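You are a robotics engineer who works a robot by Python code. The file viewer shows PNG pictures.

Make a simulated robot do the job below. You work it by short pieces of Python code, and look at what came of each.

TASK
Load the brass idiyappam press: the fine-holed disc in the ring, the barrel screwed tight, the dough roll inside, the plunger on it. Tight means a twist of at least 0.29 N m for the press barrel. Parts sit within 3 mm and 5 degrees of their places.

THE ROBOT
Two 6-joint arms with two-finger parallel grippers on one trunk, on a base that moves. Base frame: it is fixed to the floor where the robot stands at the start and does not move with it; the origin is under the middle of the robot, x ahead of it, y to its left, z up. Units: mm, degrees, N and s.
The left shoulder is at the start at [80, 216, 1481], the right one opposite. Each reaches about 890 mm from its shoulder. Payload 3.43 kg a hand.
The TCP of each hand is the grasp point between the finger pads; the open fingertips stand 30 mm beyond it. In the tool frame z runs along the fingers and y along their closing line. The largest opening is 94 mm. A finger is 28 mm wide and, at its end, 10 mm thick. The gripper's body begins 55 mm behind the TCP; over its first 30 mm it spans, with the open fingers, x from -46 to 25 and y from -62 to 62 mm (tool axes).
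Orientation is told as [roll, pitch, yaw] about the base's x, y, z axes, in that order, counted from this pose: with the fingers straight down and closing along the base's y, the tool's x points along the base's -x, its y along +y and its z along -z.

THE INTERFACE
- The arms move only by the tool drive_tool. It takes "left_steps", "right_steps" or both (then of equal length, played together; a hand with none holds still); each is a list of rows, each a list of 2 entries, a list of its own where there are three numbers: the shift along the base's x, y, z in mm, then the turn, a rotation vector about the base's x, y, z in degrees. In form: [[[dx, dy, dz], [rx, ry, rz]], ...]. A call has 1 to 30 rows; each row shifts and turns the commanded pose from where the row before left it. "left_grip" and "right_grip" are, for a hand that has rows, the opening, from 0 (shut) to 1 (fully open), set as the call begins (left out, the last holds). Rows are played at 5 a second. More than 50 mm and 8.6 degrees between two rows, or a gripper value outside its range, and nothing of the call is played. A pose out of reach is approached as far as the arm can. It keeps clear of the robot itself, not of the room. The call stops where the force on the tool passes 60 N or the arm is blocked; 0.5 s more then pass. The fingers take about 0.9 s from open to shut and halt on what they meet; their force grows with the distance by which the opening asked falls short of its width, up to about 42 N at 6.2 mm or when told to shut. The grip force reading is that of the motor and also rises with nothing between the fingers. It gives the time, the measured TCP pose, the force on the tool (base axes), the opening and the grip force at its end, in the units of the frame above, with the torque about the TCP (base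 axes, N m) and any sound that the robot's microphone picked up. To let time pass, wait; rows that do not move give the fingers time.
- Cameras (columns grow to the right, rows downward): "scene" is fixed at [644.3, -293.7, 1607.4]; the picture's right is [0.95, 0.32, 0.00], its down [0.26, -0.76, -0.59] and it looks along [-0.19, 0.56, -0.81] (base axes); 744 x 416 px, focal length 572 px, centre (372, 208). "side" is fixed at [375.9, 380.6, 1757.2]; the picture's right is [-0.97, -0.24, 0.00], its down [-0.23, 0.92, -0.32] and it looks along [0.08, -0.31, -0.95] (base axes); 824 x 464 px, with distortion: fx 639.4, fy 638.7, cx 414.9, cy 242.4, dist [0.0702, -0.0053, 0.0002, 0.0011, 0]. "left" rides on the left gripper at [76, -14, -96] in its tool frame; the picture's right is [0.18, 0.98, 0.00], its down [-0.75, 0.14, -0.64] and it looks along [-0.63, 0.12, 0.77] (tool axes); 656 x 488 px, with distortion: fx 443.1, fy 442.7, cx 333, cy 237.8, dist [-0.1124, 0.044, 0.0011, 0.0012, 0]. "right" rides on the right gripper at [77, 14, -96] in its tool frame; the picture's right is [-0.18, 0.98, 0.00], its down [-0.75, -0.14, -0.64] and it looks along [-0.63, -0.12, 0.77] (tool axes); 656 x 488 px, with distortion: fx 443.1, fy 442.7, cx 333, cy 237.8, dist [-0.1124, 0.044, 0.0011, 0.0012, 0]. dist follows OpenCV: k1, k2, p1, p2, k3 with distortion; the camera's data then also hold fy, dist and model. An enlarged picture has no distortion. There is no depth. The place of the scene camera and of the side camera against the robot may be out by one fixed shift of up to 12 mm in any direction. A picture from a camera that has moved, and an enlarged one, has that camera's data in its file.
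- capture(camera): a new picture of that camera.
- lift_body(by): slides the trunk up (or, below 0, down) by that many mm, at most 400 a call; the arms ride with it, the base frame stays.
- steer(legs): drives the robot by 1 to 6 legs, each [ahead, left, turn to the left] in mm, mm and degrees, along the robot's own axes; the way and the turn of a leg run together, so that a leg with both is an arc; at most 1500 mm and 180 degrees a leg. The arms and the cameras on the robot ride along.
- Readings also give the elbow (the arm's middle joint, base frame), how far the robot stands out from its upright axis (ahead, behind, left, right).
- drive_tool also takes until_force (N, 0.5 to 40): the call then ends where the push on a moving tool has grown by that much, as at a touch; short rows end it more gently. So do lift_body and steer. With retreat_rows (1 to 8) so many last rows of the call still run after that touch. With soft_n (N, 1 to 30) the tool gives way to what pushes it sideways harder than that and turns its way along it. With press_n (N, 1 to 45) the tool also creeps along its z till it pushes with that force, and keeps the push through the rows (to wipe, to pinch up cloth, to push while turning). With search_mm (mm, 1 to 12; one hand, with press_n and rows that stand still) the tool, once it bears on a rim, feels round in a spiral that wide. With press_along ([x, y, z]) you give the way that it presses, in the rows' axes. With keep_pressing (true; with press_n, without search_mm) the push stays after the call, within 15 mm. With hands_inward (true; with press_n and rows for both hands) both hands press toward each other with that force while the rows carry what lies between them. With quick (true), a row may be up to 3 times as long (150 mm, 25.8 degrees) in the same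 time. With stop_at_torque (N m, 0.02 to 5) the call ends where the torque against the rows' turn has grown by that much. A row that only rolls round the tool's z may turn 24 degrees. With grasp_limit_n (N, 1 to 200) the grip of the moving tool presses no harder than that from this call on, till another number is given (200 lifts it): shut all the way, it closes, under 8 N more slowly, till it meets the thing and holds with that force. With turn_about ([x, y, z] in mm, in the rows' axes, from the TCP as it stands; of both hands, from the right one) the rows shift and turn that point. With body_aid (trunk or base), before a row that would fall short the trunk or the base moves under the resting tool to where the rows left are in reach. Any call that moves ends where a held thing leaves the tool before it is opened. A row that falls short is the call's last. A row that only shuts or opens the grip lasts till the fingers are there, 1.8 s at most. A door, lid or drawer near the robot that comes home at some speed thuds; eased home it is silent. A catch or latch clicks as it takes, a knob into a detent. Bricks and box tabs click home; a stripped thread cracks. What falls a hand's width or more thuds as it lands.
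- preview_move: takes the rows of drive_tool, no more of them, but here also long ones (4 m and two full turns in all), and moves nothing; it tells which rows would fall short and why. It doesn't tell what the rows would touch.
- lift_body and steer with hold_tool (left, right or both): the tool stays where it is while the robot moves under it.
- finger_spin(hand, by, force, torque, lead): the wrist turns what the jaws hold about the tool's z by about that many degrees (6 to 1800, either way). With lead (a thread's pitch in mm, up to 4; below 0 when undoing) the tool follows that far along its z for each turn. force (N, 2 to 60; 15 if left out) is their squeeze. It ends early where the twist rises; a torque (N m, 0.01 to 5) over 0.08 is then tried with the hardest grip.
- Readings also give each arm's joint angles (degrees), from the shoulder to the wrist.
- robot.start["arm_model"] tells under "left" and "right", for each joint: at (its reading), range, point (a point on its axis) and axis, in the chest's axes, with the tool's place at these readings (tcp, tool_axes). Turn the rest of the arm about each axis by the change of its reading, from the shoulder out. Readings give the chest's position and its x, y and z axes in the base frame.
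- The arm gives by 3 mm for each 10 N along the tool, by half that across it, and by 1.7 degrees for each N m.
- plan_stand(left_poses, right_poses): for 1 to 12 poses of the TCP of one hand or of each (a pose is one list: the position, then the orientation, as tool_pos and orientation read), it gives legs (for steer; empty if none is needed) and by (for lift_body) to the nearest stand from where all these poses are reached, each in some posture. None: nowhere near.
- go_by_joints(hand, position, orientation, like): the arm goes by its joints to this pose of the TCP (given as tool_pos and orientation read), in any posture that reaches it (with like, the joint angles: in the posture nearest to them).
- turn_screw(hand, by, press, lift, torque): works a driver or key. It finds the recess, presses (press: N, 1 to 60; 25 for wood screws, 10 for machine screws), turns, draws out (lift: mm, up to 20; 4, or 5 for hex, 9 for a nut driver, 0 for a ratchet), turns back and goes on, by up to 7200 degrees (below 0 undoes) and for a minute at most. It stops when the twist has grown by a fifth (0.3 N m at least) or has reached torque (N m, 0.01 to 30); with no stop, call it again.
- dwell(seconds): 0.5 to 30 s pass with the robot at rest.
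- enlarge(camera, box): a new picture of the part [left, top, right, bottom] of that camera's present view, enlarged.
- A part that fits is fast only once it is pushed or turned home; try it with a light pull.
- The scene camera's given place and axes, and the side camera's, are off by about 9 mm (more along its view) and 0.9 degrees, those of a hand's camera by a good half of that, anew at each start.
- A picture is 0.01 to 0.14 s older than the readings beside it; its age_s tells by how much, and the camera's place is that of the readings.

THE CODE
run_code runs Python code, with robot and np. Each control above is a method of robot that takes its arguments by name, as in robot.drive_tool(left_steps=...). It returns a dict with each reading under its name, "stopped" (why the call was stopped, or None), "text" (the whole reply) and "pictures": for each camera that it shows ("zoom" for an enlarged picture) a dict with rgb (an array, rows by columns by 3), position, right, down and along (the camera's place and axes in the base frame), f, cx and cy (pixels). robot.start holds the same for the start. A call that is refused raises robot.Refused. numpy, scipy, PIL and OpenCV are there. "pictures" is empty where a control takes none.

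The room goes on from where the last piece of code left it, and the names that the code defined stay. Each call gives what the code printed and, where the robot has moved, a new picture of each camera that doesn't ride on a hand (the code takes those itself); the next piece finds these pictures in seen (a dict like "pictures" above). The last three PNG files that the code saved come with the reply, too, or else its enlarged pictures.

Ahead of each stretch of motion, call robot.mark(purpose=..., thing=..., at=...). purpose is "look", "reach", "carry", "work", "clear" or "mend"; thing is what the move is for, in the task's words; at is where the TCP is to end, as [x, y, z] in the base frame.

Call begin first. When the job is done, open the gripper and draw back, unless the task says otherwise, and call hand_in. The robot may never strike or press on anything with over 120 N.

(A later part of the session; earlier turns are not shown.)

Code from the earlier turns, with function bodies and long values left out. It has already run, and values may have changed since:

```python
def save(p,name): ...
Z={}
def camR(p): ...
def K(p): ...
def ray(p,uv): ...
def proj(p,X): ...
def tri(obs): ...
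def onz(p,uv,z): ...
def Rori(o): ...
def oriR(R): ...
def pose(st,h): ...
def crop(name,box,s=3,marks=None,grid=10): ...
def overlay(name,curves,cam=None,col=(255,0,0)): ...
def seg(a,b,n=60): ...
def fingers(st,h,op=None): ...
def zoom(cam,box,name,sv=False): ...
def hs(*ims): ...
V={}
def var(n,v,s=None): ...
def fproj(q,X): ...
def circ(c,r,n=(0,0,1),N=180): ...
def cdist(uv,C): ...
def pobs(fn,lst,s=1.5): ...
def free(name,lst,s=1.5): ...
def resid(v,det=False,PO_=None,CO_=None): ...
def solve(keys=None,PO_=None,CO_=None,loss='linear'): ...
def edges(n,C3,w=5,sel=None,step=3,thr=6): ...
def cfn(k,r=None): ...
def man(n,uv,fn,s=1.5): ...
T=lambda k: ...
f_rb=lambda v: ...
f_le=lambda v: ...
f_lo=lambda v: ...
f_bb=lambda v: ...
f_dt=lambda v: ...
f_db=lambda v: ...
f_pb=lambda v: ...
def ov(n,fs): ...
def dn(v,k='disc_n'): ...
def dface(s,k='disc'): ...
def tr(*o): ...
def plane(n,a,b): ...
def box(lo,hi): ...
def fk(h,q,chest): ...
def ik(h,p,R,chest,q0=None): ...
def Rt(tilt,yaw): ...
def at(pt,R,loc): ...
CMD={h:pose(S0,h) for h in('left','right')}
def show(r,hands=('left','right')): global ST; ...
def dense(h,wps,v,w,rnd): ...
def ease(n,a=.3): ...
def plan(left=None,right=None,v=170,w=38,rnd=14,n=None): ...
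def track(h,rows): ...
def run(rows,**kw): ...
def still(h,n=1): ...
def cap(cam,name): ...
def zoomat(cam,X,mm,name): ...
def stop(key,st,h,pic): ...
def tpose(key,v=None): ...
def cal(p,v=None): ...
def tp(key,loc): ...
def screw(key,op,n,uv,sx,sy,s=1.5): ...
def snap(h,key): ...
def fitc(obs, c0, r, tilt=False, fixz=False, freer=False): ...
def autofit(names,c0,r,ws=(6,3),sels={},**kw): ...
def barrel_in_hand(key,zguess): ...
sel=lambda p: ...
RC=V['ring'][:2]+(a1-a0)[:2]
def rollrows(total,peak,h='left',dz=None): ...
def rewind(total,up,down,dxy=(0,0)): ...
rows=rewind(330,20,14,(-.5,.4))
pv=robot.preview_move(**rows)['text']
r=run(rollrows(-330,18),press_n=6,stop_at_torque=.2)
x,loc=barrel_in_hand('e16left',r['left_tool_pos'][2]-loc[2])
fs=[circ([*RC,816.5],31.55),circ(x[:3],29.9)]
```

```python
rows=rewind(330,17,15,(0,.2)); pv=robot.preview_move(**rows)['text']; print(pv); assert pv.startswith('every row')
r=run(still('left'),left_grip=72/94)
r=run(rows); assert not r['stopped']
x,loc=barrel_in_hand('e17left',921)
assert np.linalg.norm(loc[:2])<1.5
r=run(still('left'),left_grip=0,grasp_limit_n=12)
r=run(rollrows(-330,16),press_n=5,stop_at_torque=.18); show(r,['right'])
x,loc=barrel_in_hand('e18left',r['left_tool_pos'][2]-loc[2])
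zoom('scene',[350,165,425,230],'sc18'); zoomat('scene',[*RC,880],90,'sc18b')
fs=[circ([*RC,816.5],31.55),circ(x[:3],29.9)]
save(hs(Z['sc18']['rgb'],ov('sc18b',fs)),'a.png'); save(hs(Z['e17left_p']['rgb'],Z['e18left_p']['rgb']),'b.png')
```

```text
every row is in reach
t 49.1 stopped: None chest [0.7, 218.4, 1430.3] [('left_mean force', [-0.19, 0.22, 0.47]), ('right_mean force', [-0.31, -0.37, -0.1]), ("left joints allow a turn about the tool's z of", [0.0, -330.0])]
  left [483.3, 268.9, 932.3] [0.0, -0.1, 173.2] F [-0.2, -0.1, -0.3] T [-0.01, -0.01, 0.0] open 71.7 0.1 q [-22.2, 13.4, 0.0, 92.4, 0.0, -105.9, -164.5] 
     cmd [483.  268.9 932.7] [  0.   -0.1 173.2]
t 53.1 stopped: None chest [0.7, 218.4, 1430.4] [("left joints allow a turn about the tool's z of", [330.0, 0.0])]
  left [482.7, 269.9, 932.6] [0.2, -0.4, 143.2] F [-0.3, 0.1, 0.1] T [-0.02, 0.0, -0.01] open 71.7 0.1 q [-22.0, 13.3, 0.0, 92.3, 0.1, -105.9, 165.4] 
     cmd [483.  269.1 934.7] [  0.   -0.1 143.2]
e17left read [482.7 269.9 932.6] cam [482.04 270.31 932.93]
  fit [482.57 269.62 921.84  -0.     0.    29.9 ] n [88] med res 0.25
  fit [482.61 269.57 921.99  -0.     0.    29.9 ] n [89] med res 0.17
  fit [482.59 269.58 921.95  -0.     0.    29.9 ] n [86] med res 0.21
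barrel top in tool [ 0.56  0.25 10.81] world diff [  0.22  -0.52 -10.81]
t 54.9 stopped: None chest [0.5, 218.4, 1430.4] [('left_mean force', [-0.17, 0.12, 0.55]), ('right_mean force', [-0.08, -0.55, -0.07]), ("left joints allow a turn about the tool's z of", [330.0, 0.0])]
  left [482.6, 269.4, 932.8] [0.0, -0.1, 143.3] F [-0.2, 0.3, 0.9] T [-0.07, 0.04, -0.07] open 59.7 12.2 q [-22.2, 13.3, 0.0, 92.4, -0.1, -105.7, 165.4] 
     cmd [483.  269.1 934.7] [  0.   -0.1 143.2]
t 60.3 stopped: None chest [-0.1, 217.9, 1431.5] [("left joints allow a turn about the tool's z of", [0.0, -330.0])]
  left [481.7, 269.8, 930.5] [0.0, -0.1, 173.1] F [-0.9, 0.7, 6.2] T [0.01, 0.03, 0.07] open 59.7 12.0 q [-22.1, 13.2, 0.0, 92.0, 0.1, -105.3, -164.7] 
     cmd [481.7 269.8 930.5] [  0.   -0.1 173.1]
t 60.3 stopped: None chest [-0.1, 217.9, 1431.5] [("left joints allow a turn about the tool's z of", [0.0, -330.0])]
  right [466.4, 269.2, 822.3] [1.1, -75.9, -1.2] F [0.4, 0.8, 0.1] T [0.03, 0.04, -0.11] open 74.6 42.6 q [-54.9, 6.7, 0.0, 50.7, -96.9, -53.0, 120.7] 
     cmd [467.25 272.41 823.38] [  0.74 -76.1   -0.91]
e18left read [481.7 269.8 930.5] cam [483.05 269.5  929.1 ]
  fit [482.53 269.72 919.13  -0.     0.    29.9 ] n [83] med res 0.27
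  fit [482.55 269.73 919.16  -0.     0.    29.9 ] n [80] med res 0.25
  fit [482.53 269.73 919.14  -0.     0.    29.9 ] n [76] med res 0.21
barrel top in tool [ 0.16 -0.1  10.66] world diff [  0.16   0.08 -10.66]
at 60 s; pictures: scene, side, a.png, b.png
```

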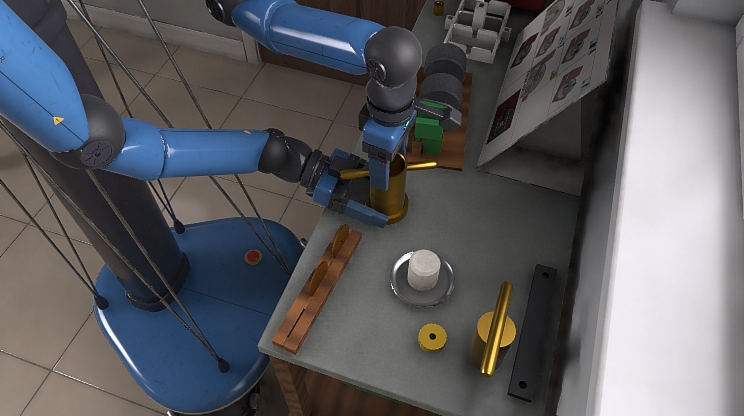

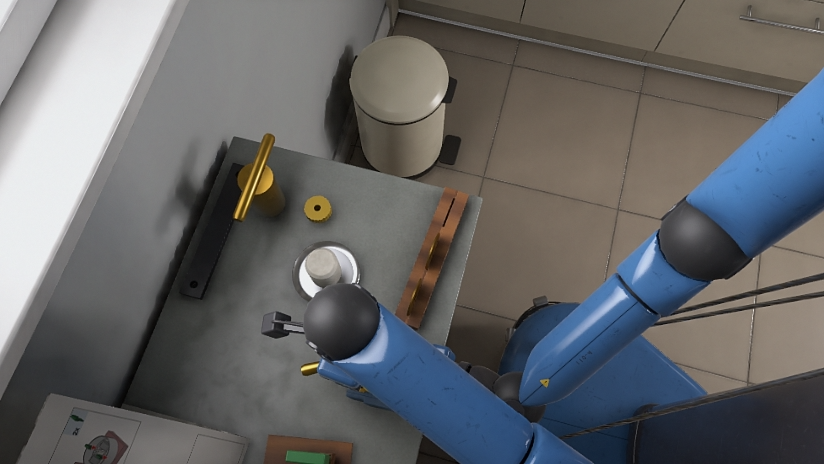

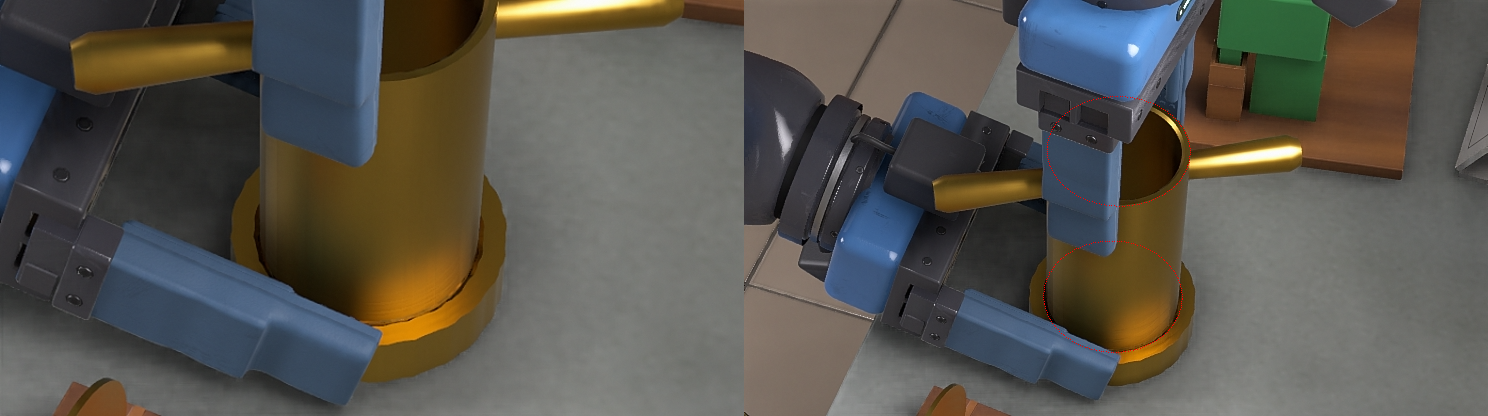

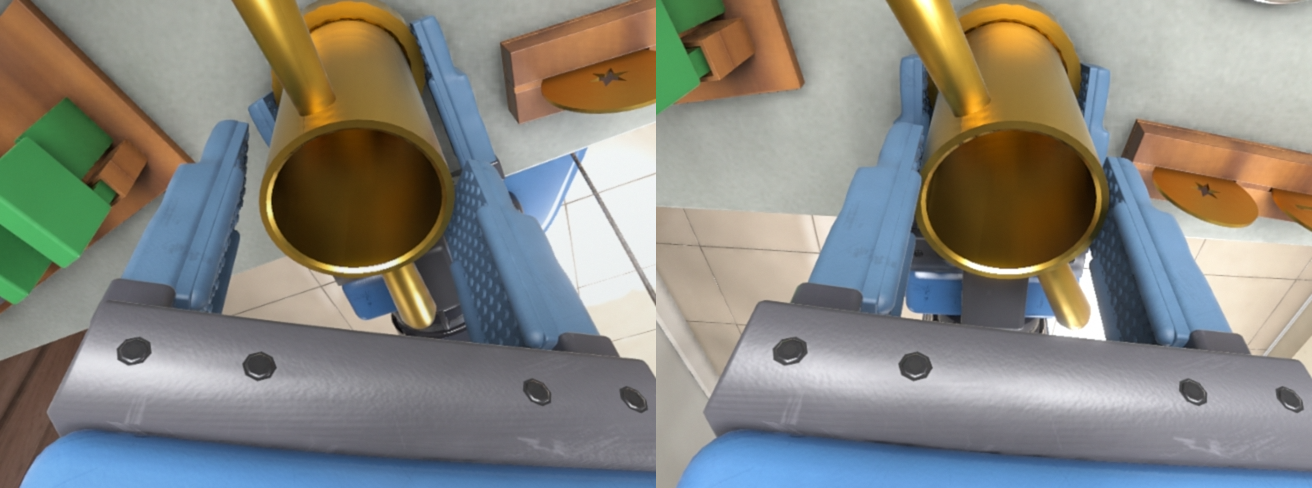

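```python
rows=rewind(214,18,17); pv=robot.preview_move(**rows)['text']; print(pv); assert pv.startswith('every row')
r=run(still('left'),left_grip=72/94)
r=run(rows); assert not r['stopped']
x,loc=barrel_in_hand('e19left',919)
assert np.linalg.norm(loc[:2])<1.5
r=run(still('left'),left_grip=0,grasp_limit_n=16); show(r,['right'])
ang=[5,9,11,11,10,8,6,5]+[4]*22
r=run({'left_steps':[[[0,0,-a*2/360],[0,0,-a]] for a in ang]},stop_at_torque=.3); show(r,['right']); print(r['text'][-300:])
x,loc=barrel_in_hand('e20left',r['left_tool_pos'][2]-loc[2])
zoom('scene',[350,165,425,230],'sc20'); zoomat('scene',[*RC,880],90,'sc20b')
fs=[circ([*RC,816.5],31.55),circ(x[:3],29.9)]
save(hs(Z['sc20']['rgb'],ov('sc20b',fs)),'a.png'); save(hs(Z['e19left_p']['rgb'],Z['e20left_p']['rgb']),'b.png')
```

```text
every row is in reach
t 61.3 stopped: None chest [0.4, 218.9, 1431.2] [('left_mean force', [-0.21, 0.11, 0.44]), ('right_mean force', [0.05, 0.01, 0.33]), ("left joints allow a turn about the tool's z of", [0.0, -330.0])]
  left [481.9, 269.8, 930.1] [0.0, -0.1, 172.9] F [0.1, -0.4, 0.1] T [-0.02, -0.02, -0.02] open 71.5 0.1 q [-22.1, 13.2, 0.0, 92.0, 0.0, -105.3, -164.9] 
     cmd [481.7 269.8 930.5] [  0.   -0.1 173.1]
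t 64.3 stopped: None chest [0.3, 219.0, 1431.3] [("left joints allow a turn about the tool's z of", [220.0, -120.0])]
  left [483.2, 269.7, 928.3] [-0.1, 0.0, 27.3] F [-0.5, -0.3, -0.1] T [-0.04, 0.01, 0.03] open 71.5 0.0 q [-22.2, 13.2, 0.0, 91.9, 0.0, -105.1, 49.6] 
     cmd [481.7 269.8 931.5] [ 0.  -0.1 27.1]
e19left read [483.2 269.7 928.3] cam [482.03 269.55 928.51]
  fit [483.04 269.29 919.15   0.    -0.    29.9 ] n [69] med res 0.19
  fit [483.05 269.31 919.08   0.    -0.    29.9 ] n [87] med res 0.19
  fit [483.05 269.31 919.08   0.    -0.    29.9 ] n [86] med res 0.25
barrel top in tool [-0.24 -0.48  9.32] world diff [ 0.43 -0.31 -9.32]
t 65.7 stopped: None chest [0.6, 219.1, 1431.3] [('left_mean force', [0.06, 0.18, 0.1]), ('right_mean force', [-0.48, -0.22, 0.23]), ("left joints allow a turn about the tool's z of", [220.0, -120.0])]
  left [483.3, 269.4, 928.5] [0.0, 0.0, 27.3] F [2.0, 1.1, 1.1] T [0.02, -0.04, -0.03] open 60.0 15.9 q [-22.2, 13.2, 0.0, 92.0, 0.0, -105.2, 49.6] 
     cmd [481.7 269.8 931.5] [ 0.  -0.1 27.1]
t 65.7 stopped: None chest [0.6, 219.1, 1431.3] [('left_mean force', [0.06, 0.18, 0.1]), ('right_mean force', [-0.48, -0.22, 0.23]), ("left joints allow a turn about the tool's z of", [220.0, -120.0])]
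  right [466.4, 269.2, 822.3] [1.2, -76.0, -1.2] F [-0.8, -0.6, 0.2] T [0.05, 0.03, -0.01] open 74.6 41.8 q [-54.9, 6.6, 0.0, 50.8, -97.0, -53.0, 120.8] 
     cmd [467.25 272.41 823.38] [  0.74 -76.1   -0.91]
t 69.6 stopped: stopped in row 17 (left hand): the torque grew by the amount asked; the commanded pose is now the measured one chest [0.1, 219.6, 1430.0] [("left joints allow a turn about the tool's z of", [120.0, -210.0]), ('stopped in row 17 (left hand)', 'the torque grew by the amount asked; the commanded pose is now the measured one')]
  left [483.4, 269.8, 927.9] [0.0, 0.0, -69.7] F [-0.5, 0.8, 0.6] T [0.02, -0.1, -0.3] open 60.0 16.8 q [-22.1, 13.2, 0.0, 91.8, -0.1, -105.0, -47.4] 
     cmd [483.4 269.8 927.9] [  0.    0.  -69.7]
t 69.6 stopped: stopped in row 17 (left hand): the torque grew by the amount asked; the commanded pose is now the measured one chest [0.1, 219.6, 1430.0] [("left joints allow a turn about the tool's z of", [120.0, -210.0]), ('stopped in row 17 (left hand)', 'the torque grew by the amount asked; the commanded pose is now the measured one')]
  right [466.5, 269.5, 822.3] [1.1, -75.9, -1.2] F [-0.2, -0.5, 0.1] T [-0.12, 0.12, 0.2] open 74.6 41.3 q [-54.9, 6.7, 0.0, 50.6, -96.9, -53.1, 120.8] 
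     cmd [467.25 272.41 823.38] [  0.74 -76.1   -0.91]
x, y, heading: [3.4, 217.3, -0.1]
stands out: [537.0, 332.0, 338.0, 338.0]
chest position: [0.1, 219.6, 1430.0]
chest axes: [[1.0, -0.0016, 0.0001], [0.0016, 1.0, 0.0], [-0.0001, 0.0, 1.0]]
stopped in row 17 (left hand): the torque grew by the amount asked; the commanded pose is now the measured one
e20left read [483.4 269.8 927.9] cam [481.93 269.71 928.76]
  fit [482.68 269.48 918.71  -0.    -0.    29.9 ] n [69] med res 0.47
  fit [482.68 269.49 918.74  -0.    -0.    29.9 ] n [71] med res 0.15
  fit [482.69 269.48 918.72  -0.    -0.    29.9 ] n [68] med res 0.23
barrel top in tool [-0.27 -0.08  9.61] world diff [ 0.02 -0.27 -9.61]
at 70 s; pictures: scene, side, a.png, b.png
```

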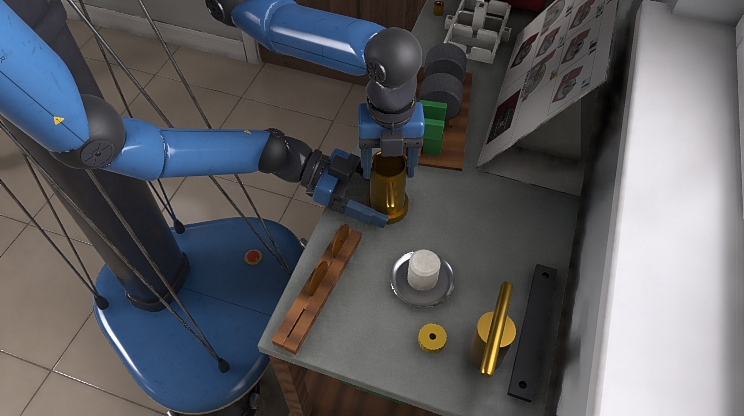

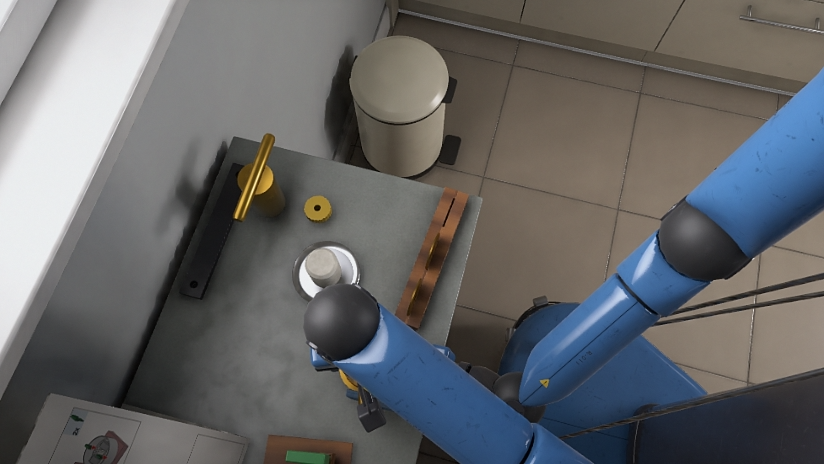

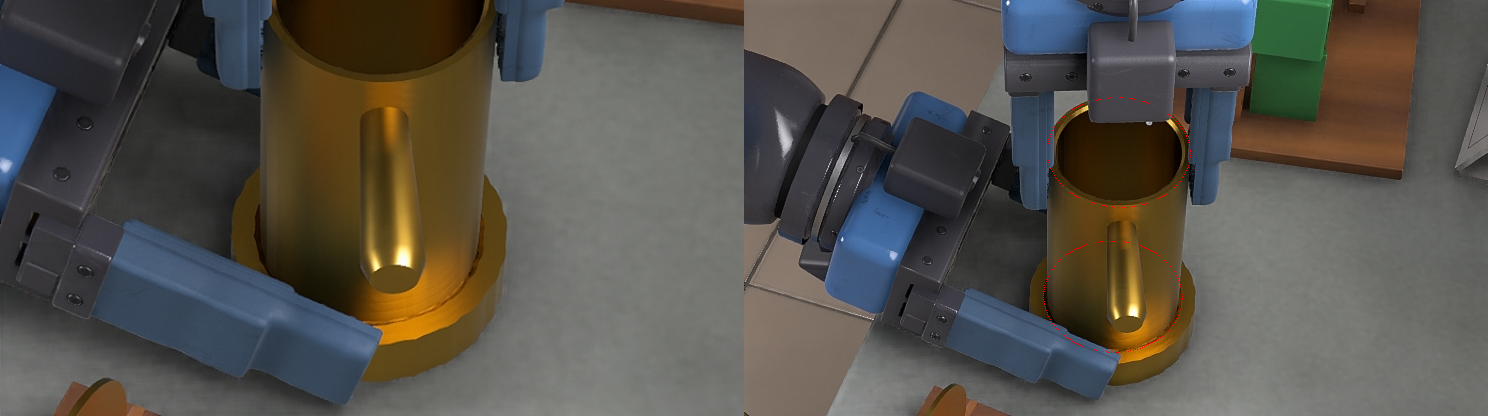

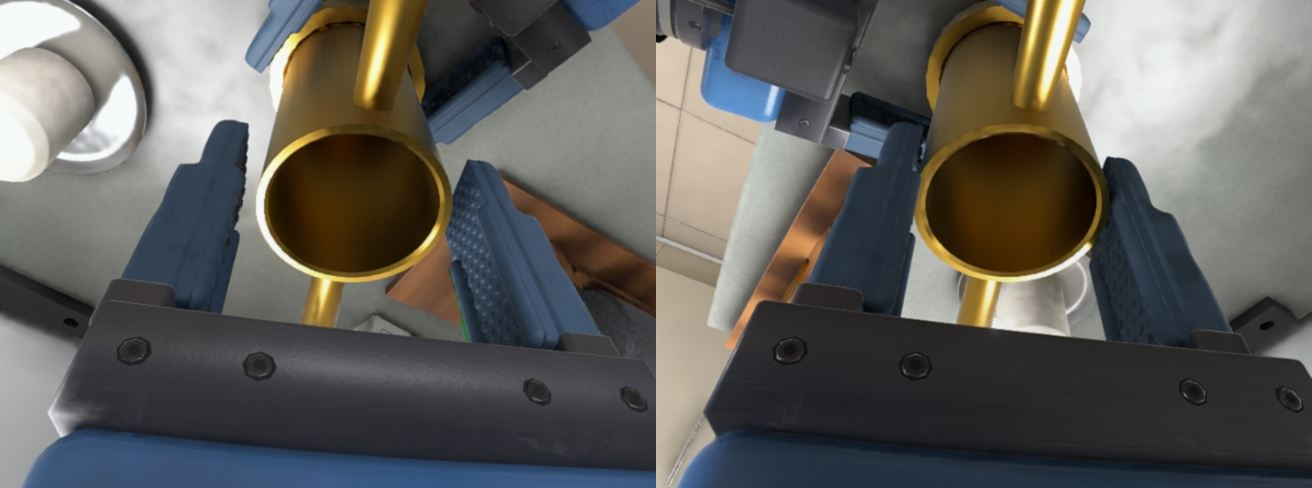

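```python
for a in(2.5,1.2,1.2,1.5,1.5):
    r=run({'left_steps':[[[0,0,0],[0,0,-a/2]]]*2})
    print('   right T',r['right_ft_torque'],[l for l in r['text'].split('\n') if 'sound' in l or 'hear' in l])
    if r['left_ft_torque'][2]>.45 or r['stopped']: break
x,loc=barrel_in_hand('e21left',r['left_tool_pos'][2]-loc[2])
zoom('scene',[350,165,425,230],'sc21')
save(hs(Z['sc20']['rgb'],Z['sc21']['rgb']),'a.png'); save(hs(Z['e20leftz']['rgb'],Z['e21leftz']['rgb']),'b.png')
```

```text
t 70.3 stopped: None chest [0.3, 219.9, 1429.9] [("left joints allow a turn about the tool's z of", [120.0, -220.0])]
  left [483.5, 269.8, 927.9] [0.0, 0.0, -70.9] F [-1.1, 0.1, 0.7] T [0.0, 0.04, 0.31] open 60.0 16.3 q [-22.2, 13.2, 0.0, 91.8, 0.0, -105.0, -48.6] 
     cmd [483.4 269.8 927.9] [  0.    0.  -72.2]
   right T [-0.03, -0.04, -0.25] []
t 71.0 stopped: None chest [0.3, 219.9, 1430.0] [("left joints allow a turn about the tool's z of", [120.0, -220.0])]
  left [483.5, 269.8, 927.9] [-0.1, 0.0, -72.2] F [-0.8, -1.5, 0.9] T [-0.05, 0.08, 0.39] open 60.0 16.0 q [-22.1, 13.2, 0.0, 91.8, 0.0, -104.9, -49.9] 
     cmd [483.4 269.8 927.9] [  0.    0.  -73.4]
   right T [0.11, -0.19, -0.27] []
t 71.6 stopped: None chest [0.3, 219.9, 1430.0] [("left joints allow a turn about the tool's z of", [120.0, -220.0])]
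  left [483.5, 269.9, 927.9] [0.0, -0.2, -73.2] F [-0.5, -0.1, 1.6] T [-0.05, 0.11, 0.34] open 60.1 16.4 q [-22.1, 13.1, 0.0, 91.9, 0.1, -104.9, -51.0] 
     cmd [483.4 269.8 927.9] [  0.    0.  -74.6]
   right T [0.01, -0.14, -0.33] []
t 72.2 stopped: None chest [0.3, 219.9, 1430.0] [("left joints allow a turn about the tool's z of", [110.0, -220.0])]
  left [483.5, 269.8, 927.9] [0.0, -0.2, -75.2] F [0.4, -1.6, 0.7] T [-0.04, 0.17, 0.28] open 60.1 16.4 q [-22.0, 13.1, 0.0, 91.9, 0.2, -104.9, -52.9] 
     cmd [483.4 269.8 927.9] [  0.    0.  -76.1]
   right T [0.08, -0.19, -0.18] []
t 72.7 stopped: None chest [0.2, 219.9, 1430.0] [("left joints allow a turn about the tool's z of", [110.0, -220.0])]
  left [483.4, 270.0, 927.9] [0.0, -0.2, -76.4] F [-0.1, -1.1, 0.2] T [-0.1, 0.07, 0.32] open 60.1 16.5 q [-22.0, 13.1, 0.0, 91.9, 0.2, -104.9, -54.3] 
     cmd [483.4 269.8 927.9] [  0.    0.  -77.6]
   right T [0.0, -0.11, -0.38] []
e21left read [483.4 270.  927.9] cam [482.16 270.36 928.9 ]
  fit [482.87 269.61 918.69   0.    -0.    29.9 ] n [78] med res 0.52
  fit [482.85 269.62 918.74  -0.    -0.    29.9 ] n [74] med res 0.19
  fit [482.84 269.62 918.75  -0.    -0.    29.9 ] n [75] med res 0.24
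barrel top in tool [-0.53 -0.07  9.66] world diff [ 0.06 -0.57 -9.65]
at 73 s; pictures: scene, side, a.png, b.png
```

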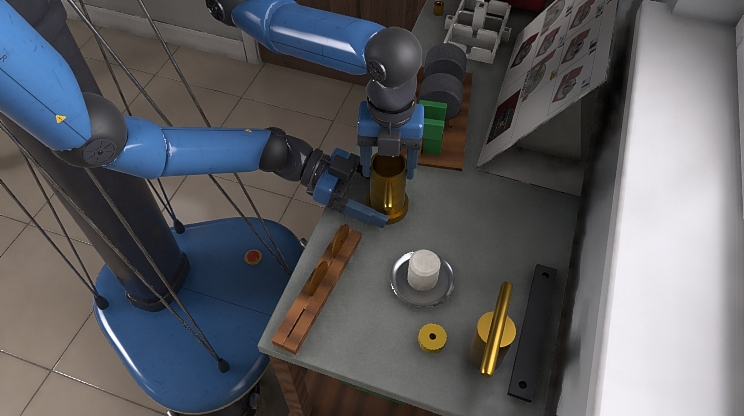

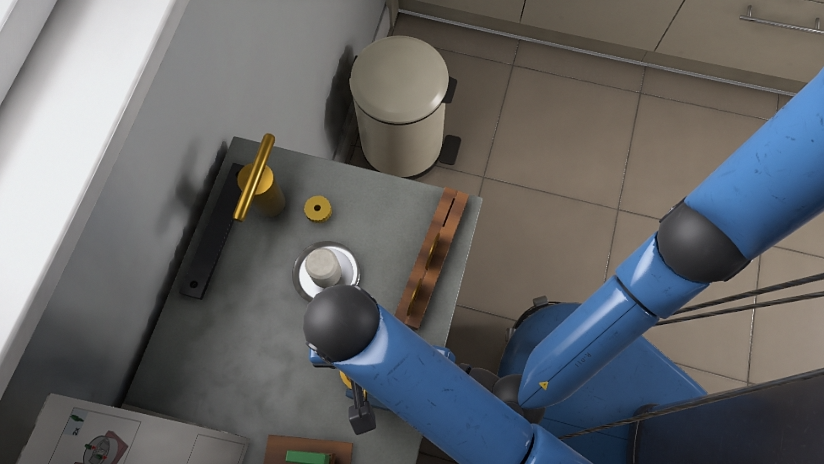

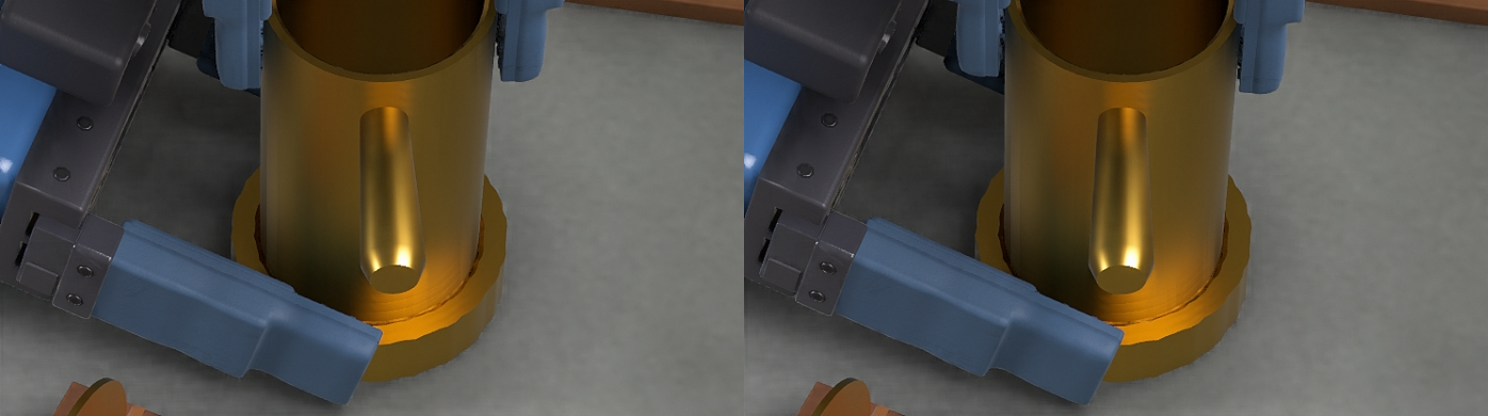

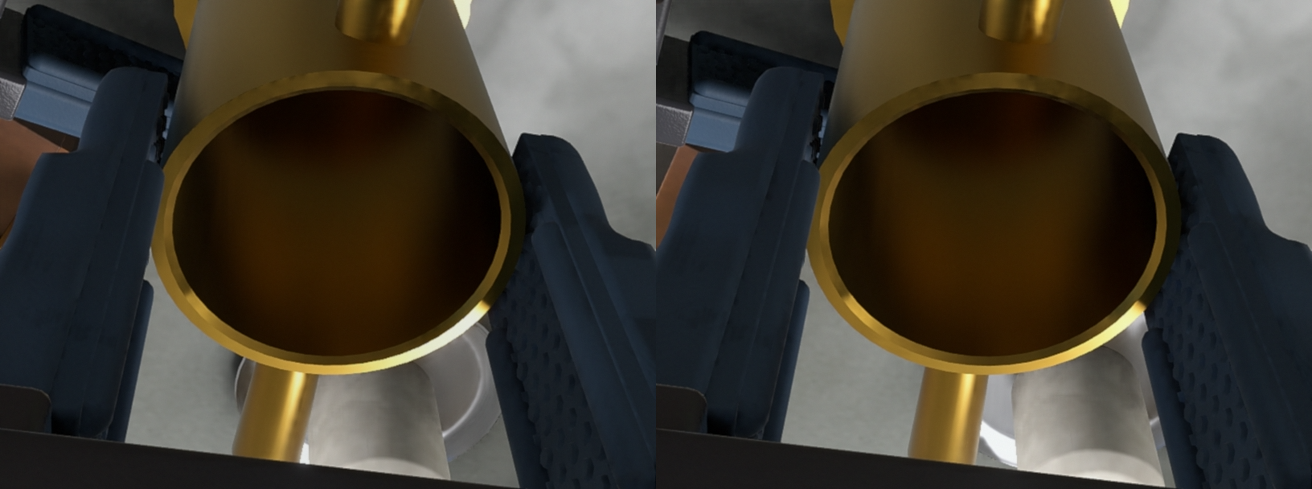

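```python
for i,a in enumerate((5,4,4)):
    r=run({'left_steps':([[[0,0,0],[0,0,0]]]*2 if i==0 else [])+[[[0,0,0],[0,0,-a/3]]]*3},grasp_limit_n=30,left_grip=0)
    print('   right T',r['right_ft_torque'])
    if r['left_ft_torque'][2]>.44 or r['stopped']: break
x,loc=barrel_in_hand('e22left',r['left_tool_pos'][2]-loc[2])
zoom('scene',[350,165,425,230],'sc22')
save(hs(Z['sc21']['rgb'],Z['sc22']['rgb']),'a.png'); save(hs(Z['e21leftz']['rgb'],Z['e22leftz']['rgb']),'b.png')
```

```text
t 74.0 stopped: None chest [0.2, 219.9, 1430.0] [("left joints allow a turn about the tool's z of", [110.0, -230.0])]
  left [482.1, 269.4, 928.4] [0.0, -0.4, -81.3] F [-0.3, 1.3, 1.3] T [-0.03, 0.0, 0.38] open 59.2 24.1 q [-22.0, 13.1, 0.0, 92.0, 0.2, -104.9, -59.2] 
     cmd [483.4 269.8 927.9] [  0.    0.  -82.6]
   right T [-0.09, 0.04, -0.45]
t 74.9 stopped: None chest [0.3, 219.8, 1430.0] [("left joints allow a turn about the tool's z of", [100.0, -230.0])]
  left [484.0, 269.8, 927.9] [0.0, 0.1, -85.0] F [-0.1, -0.7, 0.2] T [0.02, 0.11, 0.68] open 59.0 24.9 q [-22.2, 13.2, 0.0, 91.8, -0.1, -105.0, -62.8] 
     cmd [483.4 269.8 927.9] [  0.    0.  -86.6]
   right T [-0.06, -0.14, -0.66]
e22left read [484.  269.8 927.9] cam [481.84 270.36 928.61]
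  fit [482.93 269.22 918.54  -0.    -0.    29.9 ] n [75] med res 0.43
  fit [482.92 269.26 918.62  -0.    -0.    29.9 ] n [79] med res 0.27
  fit [482.92 269.26 918.63  -0.    -0.    29.9 ] n [74] med res 0.26
barrel top in tool [-0.83 -0.08  9.63] world diff [-0.   -0.82 -9.63]
at 75 s; pictures: scene, side, a.png, b.png
```

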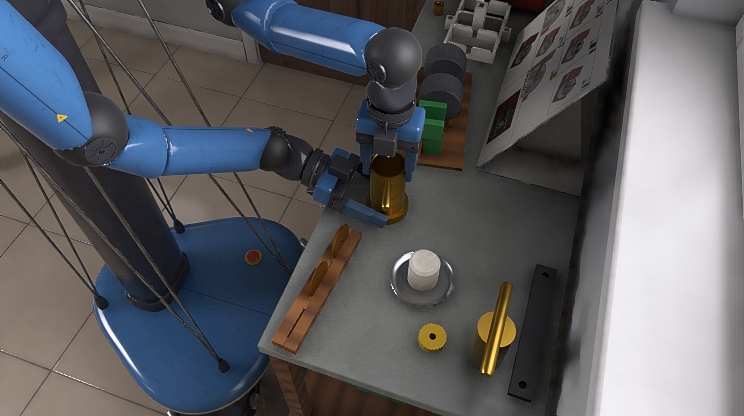

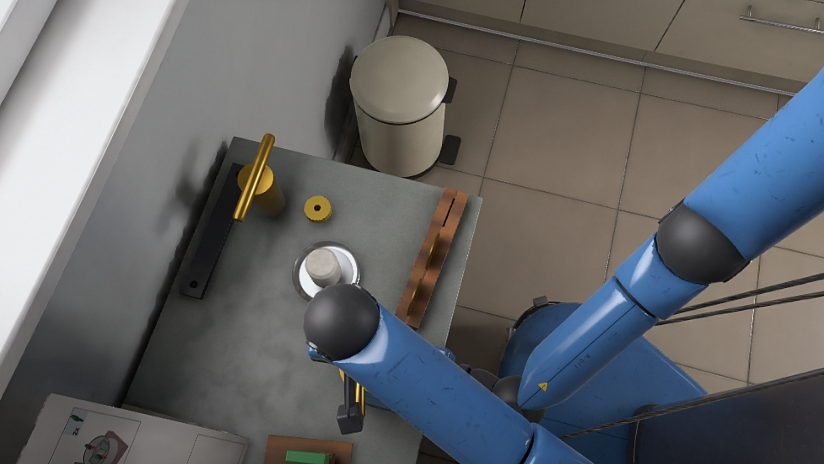

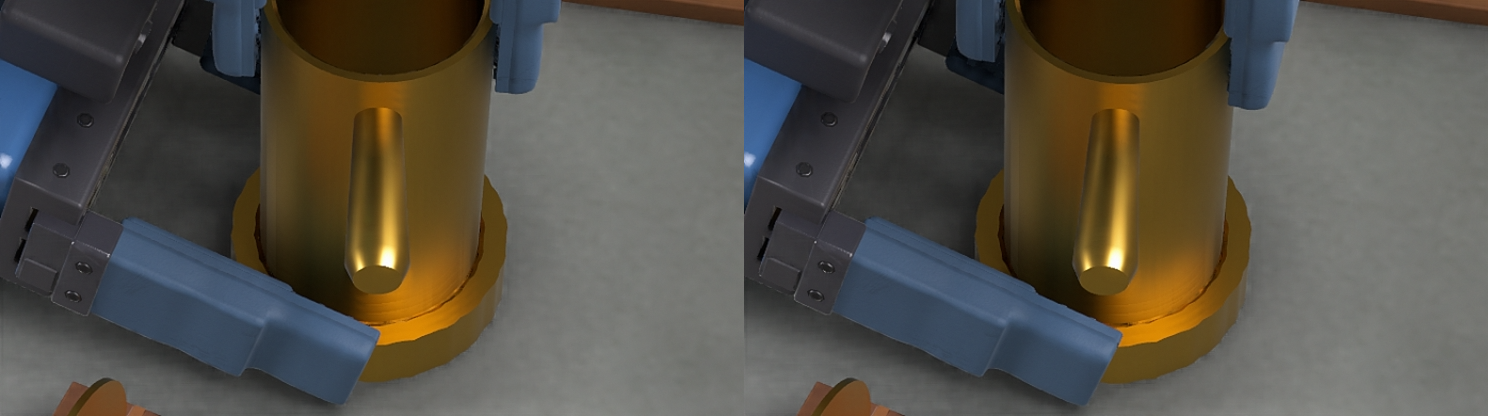

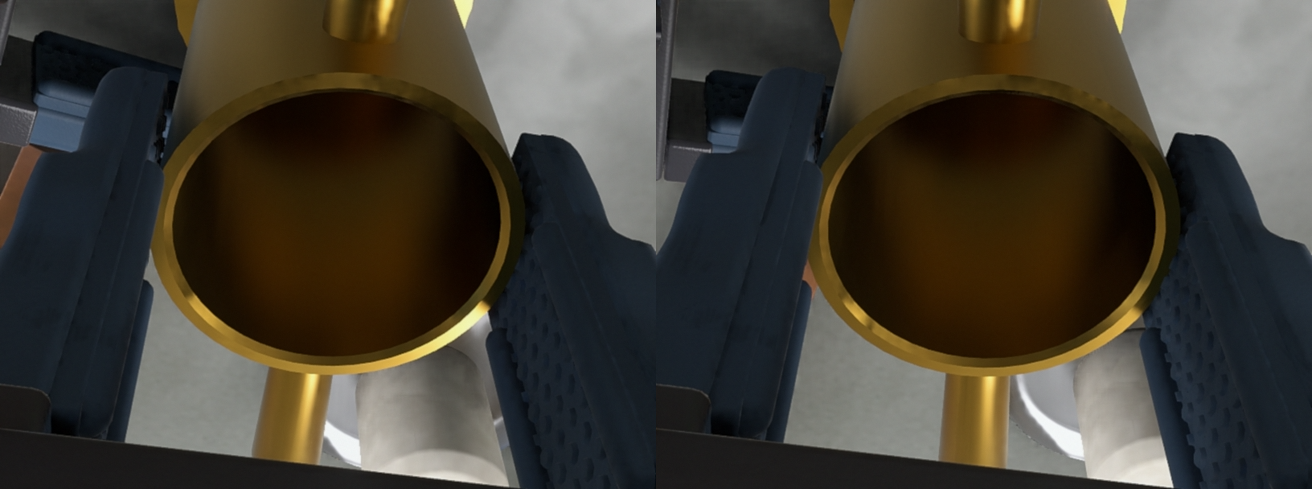

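```python
print([l for l in r['text'].split('\n') if not l.startswith(('left','right','chest'))])
zoom('scene',[380,240,465,315],'sc22d'); print('dough moved?',np.abs(Z['sc22d']['rgb'].astype(float)-Z['sc_dough']['rgb']).mean(),V['dough'],V['dough_t'])
DC=V['dough'][:2].copy(); zt=V['dough_t'][0]; Rd=Rt(10,-45); tip=[0,0,30]
pG=at([*DC,zt-13.5],Rd,tip); pH=pG+[0,0,24]
print(ik('left',pG,Rd,[0,219,1430]),ik('left',at([*RC,978],Rd,tip),Rd,[0,219,1430]))
robot.mark(purpose='clear',thing='press barrel',at=[482.8,269.6,962.0])
r=run(still('left'),left_grip=72/94)
p,R=CMD['left']
rows=plan(left=[(p+[0,0,40],R),([*(p[:2]*.35+pH[:2]*.65),p[2]+36],Rt(7,-58)),(pH+[0,0,22],Rd),(pH,Rd)],v=130,rnd=10)
print([q.round().tolist() for q,R in track('left',rows['left_steps'])]); pv=robot.preview_move(**rows)['text']; print(pv); assert pv.startswith('every row')
robot.mark(purpose='reach',thing='dough roll',at=pG.round(1).tolist())
r=run(rows)
snap('left','e23left'); zoom('left',[190,20,520,280],'l23z')['key']='e23left'
zoom('scene',[380,215,480,315],'sc23d'); zoom('scene',[350,140,425,230],'sc23')
fs=[cfn('dough'),f_dt]
save(hs(ov('l23z',fs),ov('sc23d',fs)),'a.png'); save(ov('sc23',[circ([482.8,269.6,918.6],29.9)]),'b.png')
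```

```text
['clock: 74.9', 'trunk travel left (down, up): [-763.0, 77.0]', 'robot x, y, heading: [3.4, 217.3, -0.1]', 'stands out: [533.0, 332.0, 338.0, 338.0]']
dough moved? 5.286974212503447 [581.66 146.95 856.72  24.27] [862.95  20.29]
(array([-28.68,  32.47,   0.  ,  52.73,   2.9 , -75.63, -16.8 ]), 0.0, 39.4) (array([ -19.94,   10.91,    0.  ,  109.35,    4.53, -111.14,  -23.08]), 0.0, 3.9)
t 75.7 stopped: None chest [0.4, 219.5, 1430.0] [('left_mean force', [-0.33, -0.18, 0.54]), ('right_mean force', [0.2, 0.46, 0.63]), ("left joints allow a turn about the tool's z of", [100.0, -230.0])]
  left [484.1, 269.6, 927.6] [0.1, 0.0, -85.9] F [0.0, 0.2, 0.4] T [0.04, 0.03, -0.01] open 72.2 0.0 q [-22.1, 13.2, 0.0, 91.7, -0.1, -105.0, -63.7] 
     cmd [483.4 269.8 927.9] [  0.    0.  -86.6]
[[483.0, 270.0, 933.0], [483.0, 270.0, 944.0], [484.0, 269.0, 959.0], [493.0, 258.0, 967.0], [507.0, 240.0, 966.0], [522.0, 222.0, 965.0], [536.0, 203.0, 964.0], [550.0, 186.0, 958.0], [562.0, 171.0, 944.0], [572.0, 158.0, 931.0], [577.0, 152.0, 918.0], [578.0, 151.0, 907.0], [578.0, 151.0, 903.0]]
every row is in reach
t 78.8 stopped: None chest [0.3, 219.8, 1430.0] [("left joints allow a turn about the tool's z of", [150.0, -180.0])]
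  left [577.9, 151.0, 903.9] [-0.2, -9.8, -44.2] F [0.4, 0.2, -0.2] T [0.0, 0.02, 0.04] open 72.2 0.1 q [-28.7, 31.6, 0.0, 58.6, 2.8, -80.7, -15.7] 
     cmd [577.97 150.64 903.  ] [  0. -10. -45.]
e23left read [577.9 151.  903.9] cam [576.72 148.88 903.62]
at 79 s; pictures: scene, side, a.png, b.png
```

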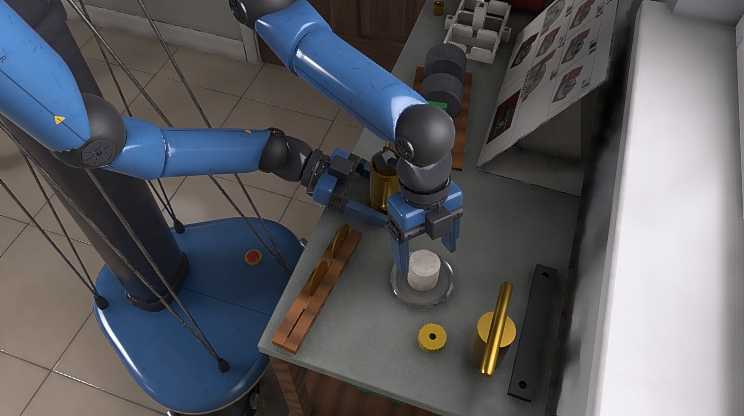

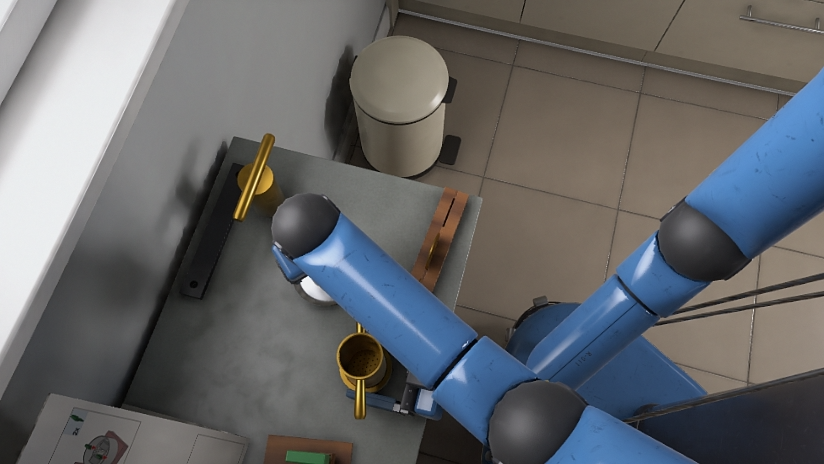

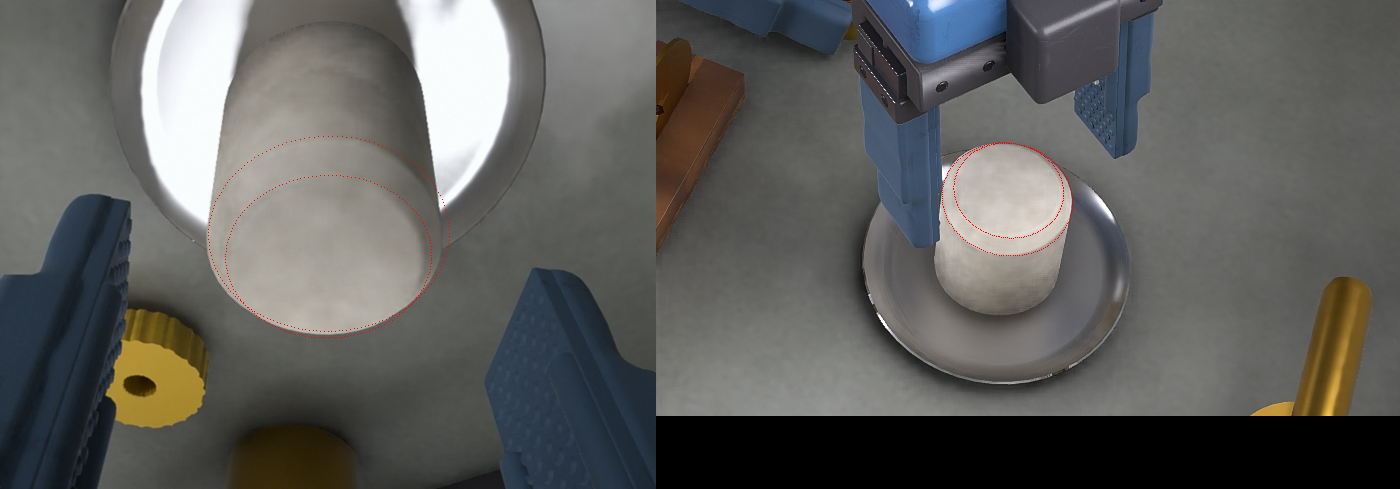

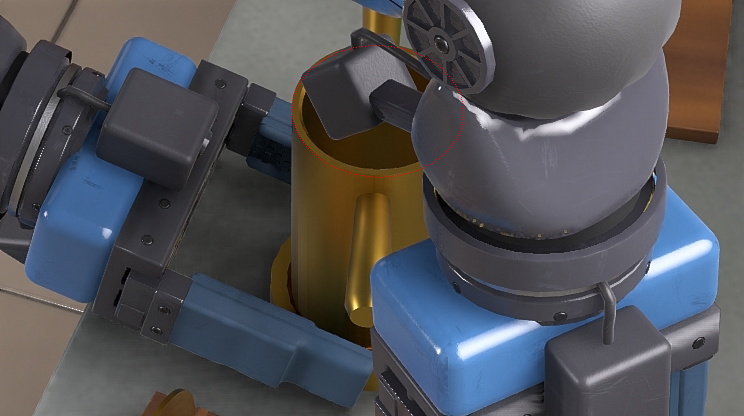

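```python
zoomat('side',[*RC,890],50,'si23')
xm=autofit(['si23','sc23'],[482.8,269.6,918.6],29.9,ws=(4,2),sels={'sc23':lambda p:p[0]<415 and p[1]>85})
t,R=tpose('e23left'); sh=np.r_[DC,zt-13.5]-(t+R@tip); print(sh)
r=run(plan(left=[(CMD['left'][0]+sh*[.5,.5,1],Rd)],n=3))
snap('left','e24left'); zoom('left',[200,30,500,280],'l24z')['key']='e24left'
im=ov('l24z',fs)
xd=autofit(['l24z'],V['dough'][:3],24.1,ws=(7,3),fixz=True,sels={'l24z':lambda p:p[1]>260})
if np.linalg.norm(xd[:2]-DC)<2 and Z['l24z']['rgb'][200:280,280:360].mean()>110:
    r=run(still('left'),left_grip=0,grasp_limit_n=6)
    snap('left','e25left'); zoom('left',[200,30,500,280],'l25z')['key']='e25left'; im=hs(im,ov('l25z',fs))
save(im,'a.png'); save(ov('si23',[circ(xm[:3],29.9)]),'b.png')
```

```text
fit [482.54 270.17 919.15  -0.     0.    29.9 ] n [80, 21] med res 0.41
  fit [482.53 270.17 919.19  -0.     0.    29.9 ] n [79, 20] med res 0.32
[  0.74   0.65 -24.75]
t 79.8 stopped: None chest [0.3, 219.8, 1430.0] [("left joints allow a turn about the tool's z of", [150.0, -180.0])]
  left [577.7, 149.0, 878.7] [-0.2, -9.8, -44.3] F [0.6, -0.2, 0.4] T [0.0, -0.01, 0.02] open 72.2 0.1 q [-28.7, 32.6, 0.0, 52.3, 2.9, -75.5, -16.0] 
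     cmd [578.34 150.96 878.25] [ -0. -10. -45.]
e24left read [577.7 149.  878.7] cam [577.37 149.77 878.58]
  fit [582.52 143.34 856.72   0.     0.    24.1 ] n [20] med res 0.57
  fit [582.33 143.6  856.72  -0.    -0.    24.1 ] n [25] med res 0.65
at 80 s; pictures: scene, side, a.png, b.png
```

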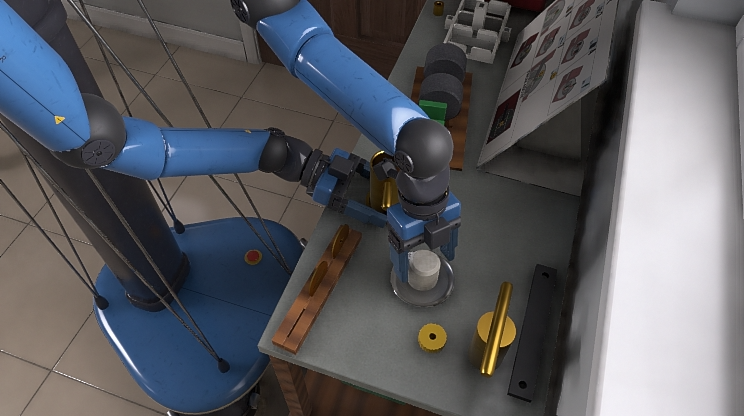

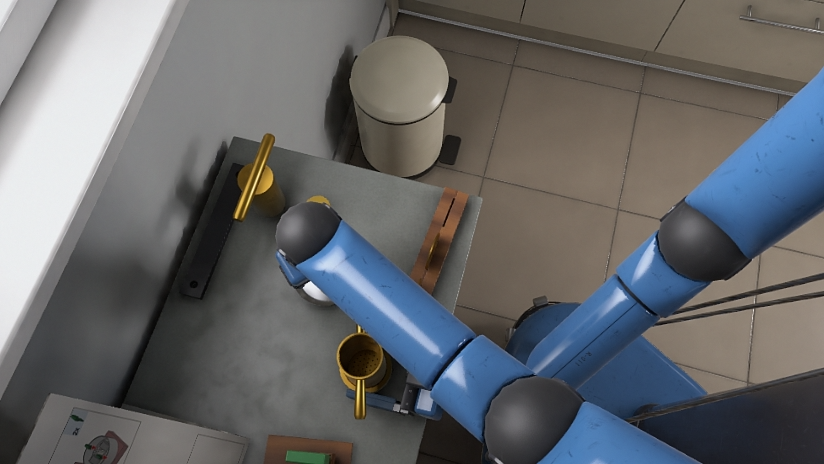

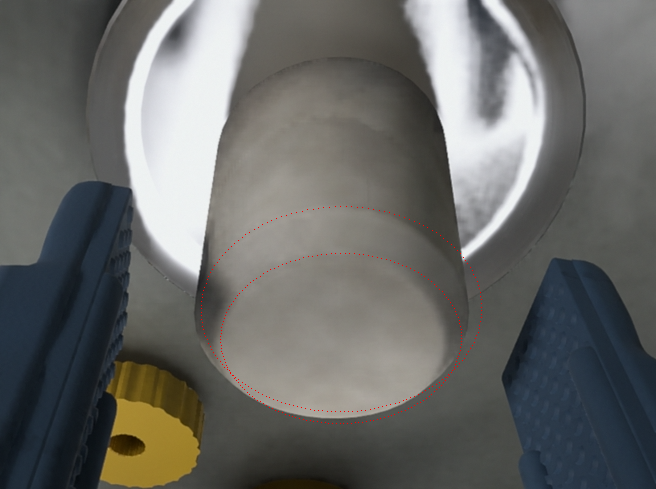

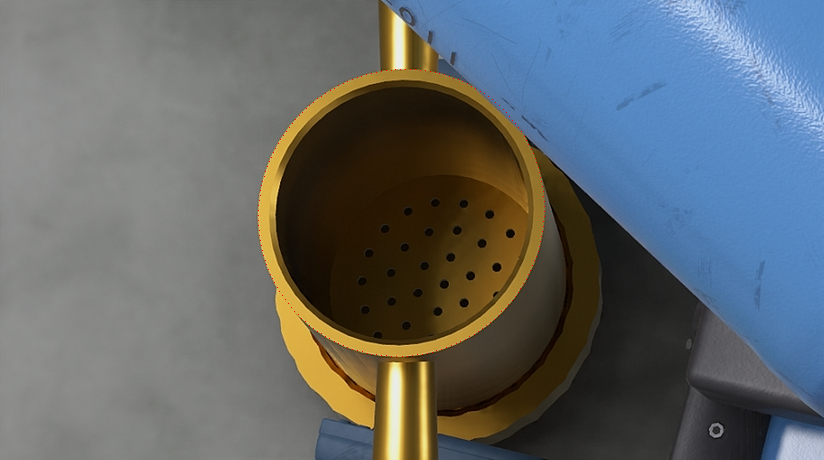

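```python
r=run(still('left'),left_grip=0,grasp_limit_n=6)
snap('left','e25left'); zoom('left',[200,30,500,280],'l25z')['key']='e25left'
assert 44<r['left_opening']<50
MC=xm[:2].copy()
p=CMD['left'][0]; dxy=np.r_[MC-DC,0]
# dough bottom starts at about z=801; barrel rim 919, handle top 912
wps=[(p+[0,0,40],Rd),(p+dxy*.2+[0,0,134],Rd),(p+dxy+[0,0,133],Rd),(p+dxy+[0,0,126],Rd)]
rows=plan(left=wps,v=120,rnd=12)
print([(q+R@tip).round().tolist() for q,R in track('left',rows['left_steps'])]); pv=robot.preview_move(**rows)['text']; print(pv); assert pv.startswith('every row')
robot.mark(purpose='carry',thing='dough roll',at=at([*MC,924],Rd,tip).round(1).tolist())
r=run(rows)
snap('left','e26left'); zoom('left',[200,30,500,280],'l26z')['key']='e26left'
zoomat('scene',[*MC,950],65,'sc26')
t,R=tpose('e26left'); c=t+R@tip; print(c)
fs=[circ([*MC,919],29.9),circ([*MC,856.7+126],24.2),circ([*MC,809+126],24.2)]
save(hs(Z['l25z']['rgb'],ov('l26z',fs)),'a.png'); save(ov('sc26',fs),'b.png')
```

```text
t 81.7 stopped: None chest [0.3, 219.9, 1430.0] [('left_mean force', [0.09, -0.28, -0.05]), ('right_mean force', [-1.15, 0.87, 1.05]), ("left joints allow a turn about the tool's z of", [150.0, -180.0])]
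  left [577.4, 149.2, 878.7] [-0.2, -9.9, -44.2] F [0.4, -0.3, 0.3] T [0.02, -0.03, 0.0] open 48.8 5.8 q [-28.7, 32.5, 0.0, 52.5, 2.9, -75.5, -16.0] 
     cmd [578.34 150.96 878.25] [ -0. -10. -45.]
e25left read [577.4 149.2 878.7] cam [577.1  150.03 878.63]
[[582.0, 147.0, 853.0], [582.0, 147.0, 862.0], [582.0, 147.0, 876.0], [580.0, 149.0, 894.0], [577.0, 154.0, 915.0], [572.0, 160.0, 937.0], [567.0, 166.0, 959.0], [561.0, 173.0, 977.0], [549.0, 188.0, 982.0], [534.0, 206.0, 982.0], [520.0, 225.0, 982.0], [506.0, 242.0, 982.0], [495.0, 255.0, 982.0], [488.0, 264.0, 980.0], [484.0, 269.0, 976.0], [483.0, 270.0, 975.0]]
every row is in reach
t 85.2 stopped: None chest [0.4, 219.9, 1430.0] [("left joints allow a turn about the tool's z of", [150.0, -190.0])]
  left [480.1, 275.4, 1004.2] [-0.2, -9.9, -44.2] F [0.4, -0.3, -2.0] T [0.0, 0.0, 0.03] open 48.8 5.8 q [-19.7, 10.6, 0.0, 109.1, 4.6, -110.7, -22.5] 
     cmd [ 479.22  274.18 1004.25] [ -0. -10. -45.]
e26left read [ 480.1  275.4 1004.2] cam [ 478.72  274.4  1005.17]
[483.05 271.22 975.13]
at 85 s; pictures: scene, side, a.png, b.png
```

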